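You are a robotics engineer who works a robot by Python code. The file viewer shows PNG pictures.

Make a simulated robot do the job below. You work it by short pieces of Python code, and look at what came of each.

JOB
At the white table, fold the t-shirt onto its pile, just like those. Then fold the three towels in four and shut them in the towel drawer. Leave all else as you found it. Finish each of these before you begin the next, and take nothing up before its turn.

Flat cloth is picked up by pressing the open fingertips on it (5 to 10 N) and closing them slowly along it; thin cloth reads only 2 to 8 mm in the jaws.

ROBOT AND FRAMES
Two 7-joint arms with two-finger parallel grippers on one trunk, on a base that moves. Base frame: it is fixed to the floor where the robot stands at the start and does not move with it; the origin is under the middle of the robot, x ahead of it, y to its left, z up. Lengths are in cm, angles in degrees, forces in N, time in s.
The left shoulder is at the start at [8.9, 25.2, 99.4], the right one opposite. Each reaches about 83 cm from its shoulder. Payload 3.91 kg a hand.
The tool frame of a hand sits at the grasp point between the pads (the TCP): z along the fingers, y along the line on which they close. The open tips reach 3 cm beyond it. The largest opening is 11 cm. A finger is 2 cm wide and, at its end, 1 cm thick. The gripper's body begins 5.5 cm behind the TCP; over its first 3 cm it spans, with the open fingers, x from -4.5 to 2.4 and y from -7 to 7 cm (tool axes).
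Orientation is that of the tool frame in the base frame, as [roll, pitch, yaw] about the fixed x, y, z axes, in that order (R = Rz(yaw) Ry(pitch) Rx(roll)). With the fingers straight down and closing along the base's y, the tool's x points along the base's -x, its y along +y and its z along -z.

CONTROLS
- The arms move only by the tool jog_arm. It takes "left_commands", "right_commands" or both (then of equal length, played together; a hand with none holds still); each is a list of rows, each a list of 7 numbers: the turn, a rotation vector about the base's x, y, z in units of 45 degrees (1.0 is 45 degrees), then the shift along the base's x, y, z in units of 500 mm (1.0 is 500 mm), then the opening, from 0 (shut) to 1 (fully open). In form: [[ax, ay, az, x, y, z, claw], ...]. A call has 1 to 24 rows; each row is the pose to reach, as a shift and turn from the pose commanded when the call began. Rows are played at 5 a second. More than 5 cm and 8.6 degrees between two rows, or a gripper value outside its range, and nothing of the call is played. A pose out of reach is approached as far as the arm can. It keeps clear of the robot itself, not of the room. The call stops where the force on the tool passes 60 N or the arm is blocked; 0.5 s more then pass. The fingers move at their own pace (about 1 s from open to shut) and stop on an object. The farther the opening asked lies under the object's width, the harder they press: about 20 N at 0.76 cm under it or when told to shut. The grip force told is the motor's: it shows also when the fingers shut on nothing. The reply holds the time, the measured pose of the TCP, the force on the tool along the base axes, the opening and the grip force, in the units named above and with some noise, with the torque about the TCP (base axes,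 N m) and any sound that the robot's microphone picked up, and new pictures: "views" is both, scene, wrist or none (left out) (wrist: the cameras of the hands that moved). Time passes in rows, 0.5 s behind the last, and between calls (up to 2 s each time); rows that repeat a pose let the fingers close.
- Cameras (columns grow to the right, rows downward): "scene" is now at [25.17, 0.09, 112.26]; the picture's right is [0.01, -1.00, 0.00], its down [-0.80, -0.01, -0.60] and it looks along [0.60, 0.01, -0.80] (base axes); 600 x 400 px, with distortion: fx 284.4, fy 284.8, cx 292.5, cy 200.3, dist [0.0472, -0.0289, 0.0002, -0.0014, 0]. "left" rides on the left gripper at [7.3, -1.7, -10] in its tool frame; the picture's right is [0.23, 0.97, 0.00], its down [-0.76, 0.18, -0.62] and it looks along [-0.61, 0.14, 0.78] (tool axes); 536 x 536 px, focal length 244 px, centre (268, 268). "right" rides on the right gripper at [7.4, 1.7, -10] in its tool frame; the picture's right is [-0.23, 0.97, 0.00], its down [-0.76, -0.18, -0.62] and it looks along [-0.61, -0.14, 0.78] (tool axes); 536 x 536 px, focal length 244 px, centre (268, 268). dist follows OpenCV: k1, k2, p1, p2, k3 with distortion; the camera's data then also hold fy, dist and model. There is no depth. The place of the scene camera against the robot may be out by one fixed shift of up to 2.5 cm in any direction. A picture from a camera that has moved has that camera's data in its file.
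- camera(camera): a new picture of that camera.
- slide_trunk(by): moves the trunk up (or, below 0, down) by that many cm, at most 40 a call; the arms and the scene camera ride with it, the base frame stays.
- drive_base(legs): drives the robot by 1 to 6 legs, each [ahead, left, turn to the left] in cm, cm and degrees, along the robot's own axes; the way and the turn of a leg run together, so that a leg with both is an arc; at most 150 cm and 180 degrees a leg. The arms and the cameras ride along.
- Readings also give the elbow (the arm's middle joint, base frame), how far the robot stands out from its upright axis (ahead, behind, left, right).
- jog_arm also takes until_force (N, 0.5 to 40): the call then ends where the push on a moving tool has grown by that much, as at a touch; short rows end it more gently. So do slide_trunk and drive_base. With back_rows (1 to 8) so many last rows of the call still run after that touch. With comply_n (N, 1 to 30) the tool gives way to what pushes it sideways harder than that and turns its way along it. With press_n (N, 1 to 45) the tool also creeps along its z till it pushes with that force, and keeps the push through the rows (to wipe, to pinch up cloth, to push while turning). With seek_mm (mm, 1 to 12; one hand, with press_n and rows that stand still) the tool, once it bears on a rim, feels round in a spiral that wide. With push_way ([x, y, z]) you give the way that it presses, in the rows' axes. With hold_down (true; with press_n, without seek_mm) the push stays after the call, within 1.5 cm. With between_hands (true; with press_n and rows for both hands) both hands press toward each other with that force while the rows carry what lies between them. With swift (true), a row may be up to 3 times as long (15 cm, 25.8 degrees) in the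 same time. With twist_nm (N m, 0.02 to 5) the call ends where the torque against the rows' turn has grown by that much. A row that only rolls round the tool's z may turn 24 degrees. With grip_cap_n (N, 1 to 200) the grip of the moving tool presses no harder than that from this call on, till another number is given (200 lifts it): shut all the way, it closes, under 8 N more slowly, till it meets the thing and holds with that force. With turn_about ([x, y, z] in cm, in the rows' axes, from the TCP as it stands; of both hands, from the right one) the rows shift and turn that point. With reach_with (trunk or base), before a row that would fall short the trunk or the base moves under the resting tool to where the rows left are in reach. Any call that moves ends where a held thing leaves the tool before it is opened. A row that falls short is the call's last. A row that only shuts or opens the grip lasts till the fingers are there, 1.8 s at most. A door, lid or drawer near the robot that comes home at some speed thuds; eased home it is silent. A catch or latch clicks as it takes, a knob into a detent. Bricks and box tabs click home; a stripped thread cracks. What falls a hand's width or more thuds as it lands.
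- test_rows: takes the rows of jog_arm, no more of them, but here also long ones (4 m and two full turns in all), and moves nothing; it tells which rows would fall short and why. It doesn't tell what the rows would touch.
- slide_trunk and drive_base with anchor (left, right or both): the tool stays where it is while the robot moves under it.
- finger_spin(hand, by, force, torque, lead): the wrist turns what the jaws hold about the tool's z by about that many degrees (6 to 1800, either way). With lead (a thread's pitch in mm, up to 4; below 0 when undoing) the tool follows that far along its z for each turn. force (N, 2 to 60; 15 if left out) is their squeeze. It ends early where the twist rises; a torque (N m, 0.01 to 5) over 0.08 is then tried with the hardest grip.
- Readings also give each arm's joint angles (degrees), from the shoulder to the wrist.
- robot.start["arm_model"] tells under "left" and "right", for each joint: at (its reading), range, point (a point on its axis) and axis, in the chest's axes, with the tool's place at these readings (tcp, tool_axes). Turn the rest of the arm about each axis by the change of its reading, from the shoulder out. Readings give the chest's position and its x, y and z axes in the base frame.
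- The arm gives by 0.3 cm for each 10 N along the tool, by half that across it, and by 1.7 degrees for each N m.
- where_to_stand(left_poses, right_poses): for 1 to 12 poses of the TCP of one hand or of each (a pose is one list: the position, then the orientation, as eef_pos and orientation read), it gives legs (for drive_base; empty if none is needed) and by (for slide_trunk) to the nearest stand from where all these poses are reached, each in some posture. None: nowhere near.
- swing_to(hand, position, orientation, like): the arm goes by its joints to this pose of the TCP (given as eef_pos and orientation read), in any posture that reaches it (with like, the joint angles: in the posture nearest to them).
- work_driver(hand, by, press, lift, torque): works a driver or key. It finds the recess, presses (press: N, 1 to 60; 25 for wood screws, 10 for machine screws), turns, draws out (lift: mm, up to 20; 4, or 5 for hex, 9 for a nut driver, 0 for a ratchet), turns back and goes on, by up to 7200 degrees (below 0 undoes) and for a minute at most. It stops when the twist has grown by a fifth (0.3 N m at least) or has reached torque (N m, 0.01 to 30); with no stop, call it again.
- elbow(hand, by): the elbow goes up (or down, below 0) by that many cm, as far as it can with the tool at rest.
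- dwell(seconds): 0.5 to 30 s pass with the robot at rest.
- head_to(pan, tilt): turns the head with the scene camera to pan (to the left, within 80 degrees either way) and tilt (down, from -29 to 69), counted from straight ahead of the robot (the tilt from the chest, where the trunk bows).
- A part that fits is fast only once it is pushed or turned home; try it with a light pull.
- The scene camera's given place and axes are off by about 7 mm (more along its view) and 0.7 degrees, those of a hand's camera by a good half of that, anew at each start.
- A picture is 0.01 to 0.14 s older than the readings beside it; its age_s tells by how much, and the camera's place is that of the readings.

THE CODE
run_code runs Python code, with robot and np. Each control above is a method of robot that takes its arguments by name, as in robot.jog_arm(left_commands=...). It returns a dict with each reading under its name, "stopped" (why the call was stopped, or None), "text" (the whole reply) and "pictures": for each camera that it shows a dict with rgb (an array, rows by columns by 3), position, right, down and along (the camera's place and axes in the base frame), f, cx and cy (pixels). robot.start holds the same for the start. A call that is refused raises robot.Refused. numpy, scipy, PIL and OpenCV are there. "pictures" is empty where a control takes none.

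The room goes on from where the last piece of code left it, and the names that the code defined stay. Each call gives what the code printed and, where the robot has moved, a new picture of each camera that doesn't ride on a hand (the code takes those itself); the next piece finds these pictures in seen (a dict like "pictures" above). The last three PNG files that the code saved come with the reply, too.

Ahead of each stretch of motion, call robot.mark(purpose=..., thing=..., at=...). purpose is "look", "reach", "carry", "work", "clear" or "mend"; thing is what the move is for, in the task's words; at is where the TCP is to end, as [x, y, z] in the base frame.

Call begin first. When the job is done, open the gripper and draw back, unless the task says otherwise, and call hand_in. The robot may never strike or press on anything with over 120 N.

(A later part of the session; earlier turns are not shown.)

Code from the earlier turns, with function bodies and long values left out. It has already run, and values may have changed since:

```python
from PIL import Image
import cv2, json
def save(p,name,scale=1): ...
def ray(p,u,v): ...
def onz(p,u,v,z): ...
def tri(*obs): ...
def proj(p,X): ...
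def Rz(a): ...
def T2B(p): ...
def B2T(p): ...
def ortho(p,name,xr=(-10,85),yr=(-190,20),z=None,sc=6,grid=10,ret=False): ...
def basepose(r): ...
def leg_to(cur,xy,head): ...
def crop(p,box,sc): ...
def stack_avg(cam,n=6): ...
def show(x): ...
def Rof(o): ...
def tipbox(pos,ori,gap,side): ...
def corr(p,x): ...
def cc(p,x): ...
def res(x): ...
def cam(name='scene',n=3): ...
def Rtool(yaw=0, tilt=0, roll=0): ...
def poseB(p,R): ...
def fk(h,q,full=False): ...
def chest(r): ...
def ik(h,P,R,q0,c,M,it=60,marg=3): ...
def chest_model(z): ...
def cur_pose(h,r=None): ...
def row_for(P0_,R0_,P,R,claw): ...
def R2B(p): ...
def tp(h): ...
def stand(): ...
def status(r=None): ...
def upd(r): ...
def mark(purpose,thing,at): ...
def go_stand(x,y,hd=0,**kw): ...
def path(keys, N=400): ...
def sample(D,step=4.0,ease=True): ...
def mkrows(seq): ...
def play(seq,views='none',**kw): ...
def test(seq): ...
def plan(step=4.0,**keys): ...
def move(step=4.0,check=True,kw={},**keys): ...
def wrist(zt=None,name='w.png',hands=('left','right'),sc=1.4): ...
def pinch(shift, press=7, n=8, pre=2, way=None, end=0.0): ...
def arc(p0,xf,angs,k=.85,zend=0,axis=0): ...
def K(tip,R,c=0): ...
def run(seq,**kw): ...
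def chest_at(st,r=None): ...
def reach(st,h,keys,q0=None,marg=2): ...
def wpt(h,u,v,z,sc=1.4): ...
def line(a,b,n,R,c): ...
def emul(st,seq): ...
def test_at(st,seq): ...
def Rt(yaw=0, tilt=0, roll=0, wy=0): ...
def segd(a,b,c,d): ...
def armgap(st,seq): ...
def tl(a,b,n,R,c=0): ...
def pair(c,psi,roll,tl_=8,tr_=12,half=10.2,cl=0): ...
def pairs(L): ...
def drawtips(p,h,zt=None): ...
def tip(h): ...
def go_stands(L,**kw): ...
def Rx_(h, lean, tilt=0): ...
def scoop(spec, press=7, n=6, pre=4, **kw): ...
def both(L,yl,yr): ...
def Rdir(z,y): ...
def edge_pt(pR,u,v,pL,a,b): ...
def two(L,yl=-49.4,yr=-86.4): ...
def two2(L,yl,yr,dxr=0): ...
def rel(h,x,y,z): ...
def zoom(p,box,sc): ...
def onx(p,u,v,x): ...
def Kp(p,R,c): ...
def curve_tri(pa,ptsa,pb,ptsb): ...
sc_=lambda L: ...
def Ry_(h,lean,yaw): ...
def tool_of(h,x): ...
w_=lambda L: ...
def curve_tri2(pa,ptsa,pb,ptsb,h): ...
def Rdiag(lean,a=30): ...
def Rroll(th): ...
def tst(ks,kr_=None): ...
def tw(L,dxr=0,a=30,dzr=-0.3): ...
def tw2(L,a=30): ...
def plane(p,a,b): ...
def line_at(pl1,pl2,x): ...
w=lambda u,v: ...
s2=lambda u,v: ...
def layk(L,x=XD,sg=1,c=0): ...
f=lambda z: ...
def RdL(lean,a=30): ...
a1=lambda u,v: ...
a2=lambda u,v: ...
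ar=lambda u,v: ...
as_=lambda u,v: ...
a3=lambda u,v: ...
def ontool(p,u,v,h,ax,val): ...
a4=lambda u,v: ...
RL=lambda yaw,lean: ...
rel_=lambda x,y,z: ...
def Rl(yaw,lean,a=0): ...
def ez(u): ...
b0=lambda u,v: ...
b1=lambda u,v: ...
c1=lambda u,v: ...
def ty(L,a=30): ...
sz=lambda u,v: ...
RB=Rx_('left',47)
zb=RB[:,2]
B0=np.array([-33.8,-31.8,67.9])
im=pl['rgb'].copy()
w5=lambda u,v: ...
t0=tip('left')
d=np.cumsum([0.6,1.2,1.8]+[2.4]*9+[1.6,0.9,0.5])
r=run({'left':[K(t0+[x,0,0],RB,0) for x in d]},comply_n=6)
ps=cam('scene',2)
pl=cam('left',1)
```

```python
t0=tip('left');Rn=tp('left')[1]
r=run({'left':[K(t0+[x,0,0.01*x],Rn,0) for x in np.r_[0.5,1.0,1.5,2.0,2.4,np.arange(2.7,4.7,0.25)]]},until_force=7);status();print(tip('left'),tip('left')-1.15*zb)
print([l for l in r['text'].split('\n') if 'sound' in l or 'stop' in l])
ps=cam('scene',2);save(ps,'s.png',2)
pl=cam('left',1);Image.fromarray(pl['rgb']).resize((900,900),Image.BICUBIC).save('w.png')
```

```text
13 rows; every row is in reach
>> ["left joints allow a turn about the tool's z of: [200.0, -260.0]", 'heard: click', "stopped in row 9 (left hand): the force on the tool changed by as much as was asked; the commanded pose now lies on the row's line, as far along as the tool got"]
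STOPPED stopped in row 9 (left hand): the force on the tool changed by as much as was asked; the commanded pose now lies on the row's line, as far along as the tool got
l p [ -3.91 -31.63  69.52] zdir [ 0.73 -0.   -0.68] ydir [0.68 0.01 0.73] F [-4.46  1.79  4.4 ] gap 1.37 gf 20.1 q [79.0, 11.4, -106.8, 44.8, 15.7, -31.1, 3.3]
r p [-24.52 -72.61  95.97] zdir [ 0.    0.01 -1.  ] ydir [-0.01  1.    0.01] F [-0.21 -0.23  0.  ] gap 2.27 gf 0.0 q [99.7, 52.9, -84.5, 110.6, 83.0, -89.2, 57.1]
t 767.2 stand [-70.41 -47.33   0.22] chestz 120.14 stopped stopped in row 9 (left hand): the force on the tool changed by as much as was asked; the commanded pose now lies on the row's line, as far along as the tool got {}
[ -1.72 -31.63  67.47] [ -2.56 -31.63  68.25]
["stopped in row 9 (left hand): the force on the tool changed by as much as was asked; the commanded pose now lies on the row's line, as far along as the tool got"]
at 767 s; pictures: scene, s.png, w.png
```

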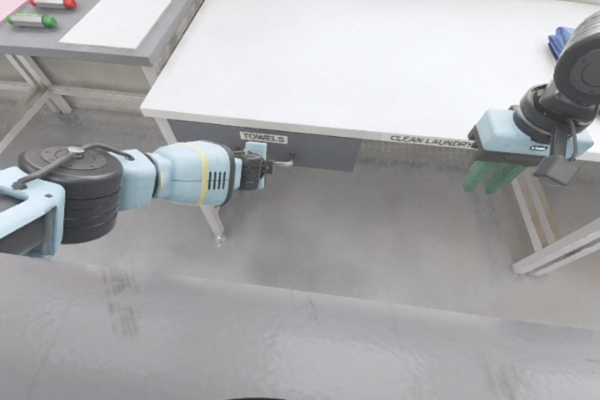

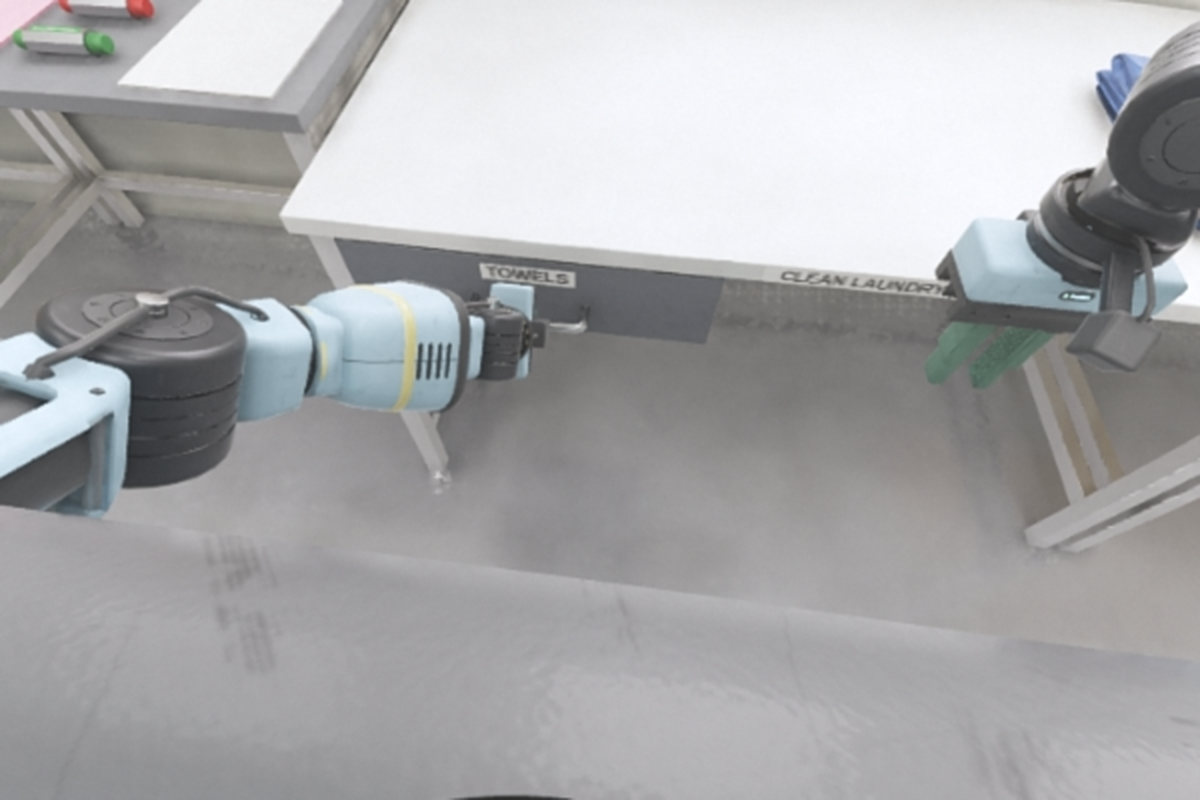

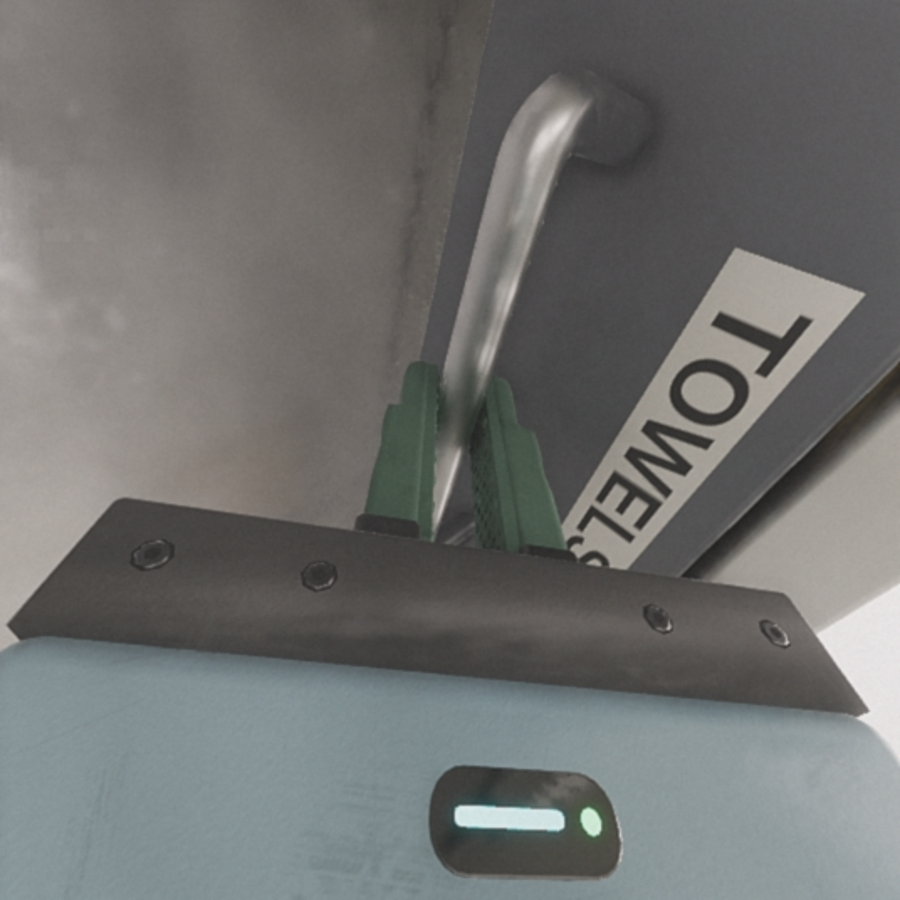

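```python
t0=tip('left');Rn=tp('left')[1];zn=Rn[:,2]
mark('clear','towel drawer handle',[-24,-22,88])
r=run({'left':[K(t0,Rn,0.25)]})
r=move(left=[K(t0-4*zn,Rn,0.25),K(t0-9*zn+[-2,0.5,0],Rn,0.4),K([-24,-22,88],Rx_('left',30),0.8)],right=[K(tip('right'),tp('right')[1],c) for c in(0.3,0.5,0.8)]);status()
upd(robot.head_to(pan=-12,tilt=40))
ps=cam('scene',4);save(ps,'s.png',2)
for pt in [(0,0)]: pass
u,v=proj(ps,T2B([-2.55,-31.8,67.9])).ravel();print(u,v)
z=zoom(ps,(int(u)-90,int(v)-50,int(u)+110,int(v)+40),6).copy();cv2.circle(z,(int((u-int(u)+90.5)*6),int((v-int(v)+50.5)*6)),4,(255,0,0),1);Image.fromarray(z).save('w.png')
```

```text
1 rows; every row is in reach
>> ["left joints allow a turn about the tool's z of: [200.0, -260.0]"]
10 rows; every row is in reach
>> ["left joints allow a turn about the tool's z of: [190.0, -270.0]", "right joints allow a turn about the tool's z of: [110.0, -230.0]"]
l p [-25.54 -22.11  90.57] zdir [ 0.5  -0.   -0.86] ydir [0.86 0.   0.5 ] F [-0.8  -1.29  0.3 ] gap 8.86 gf 0.1 q [101.8, 59.1, -105.6, 128.6, 40.7, -68.2, -7.7]
r p [-24.46 -72.61  95.94] zdir [ 0.    0.01 -1.  ] ydir [-0.01  1.    0.01] F [-0.31 -0.19 -0.2 ] gap 8.64 gf 0.0 q [99.6, 52.9, -84.4, 110.5, 83.2, -89.1, 56.9]
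t 771.4 stand [-70.41 -47.33   0.22] chestz 120.14 stopped None {}
183.88464697176187 282.8708243735584
at 773 s; pictures: scene, s.png, w.png
```

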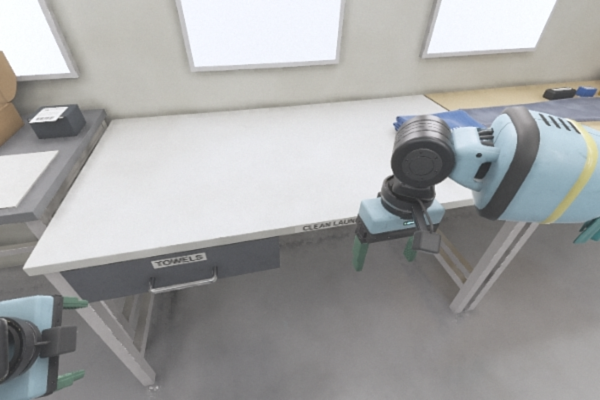

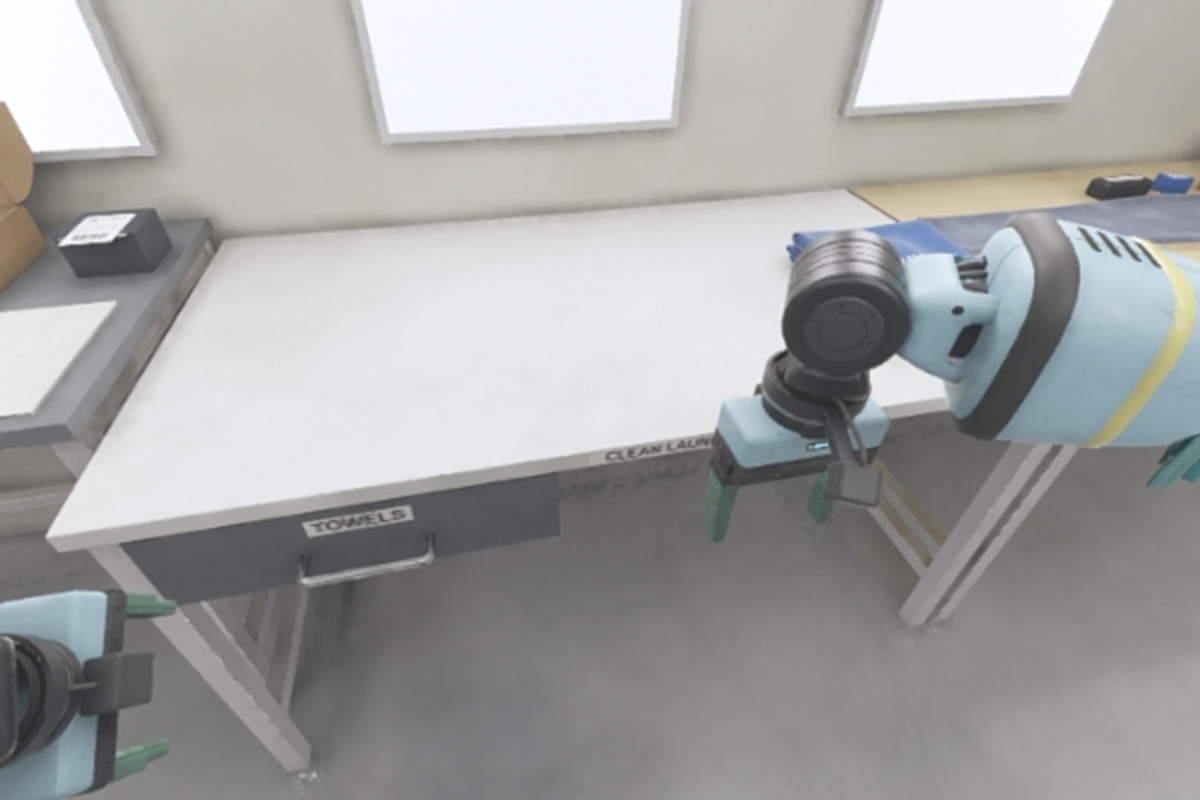

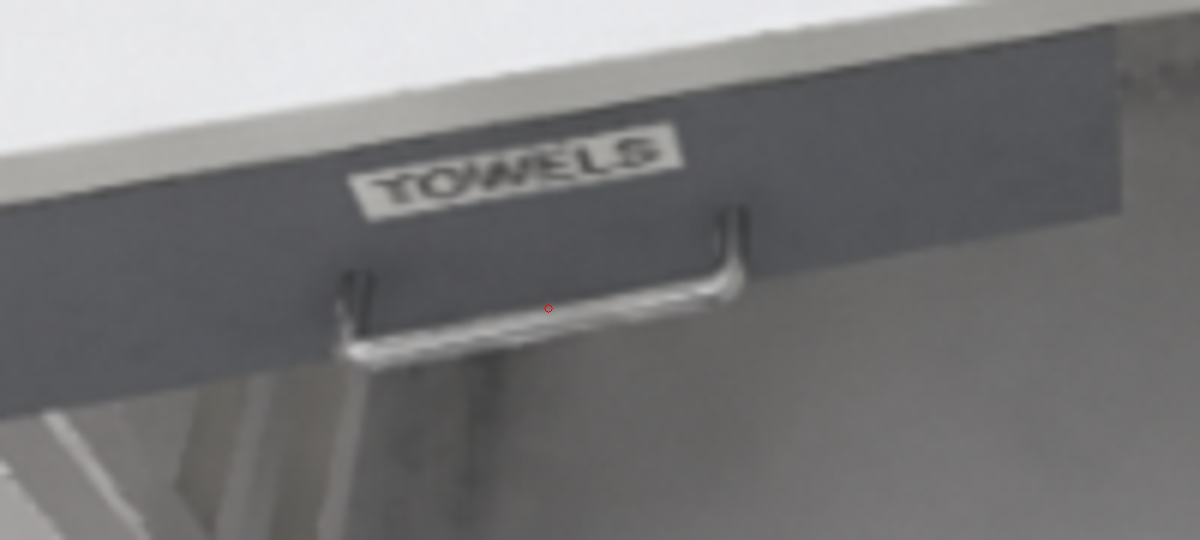

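Request:
hand_in()

```text
Handed in.
```

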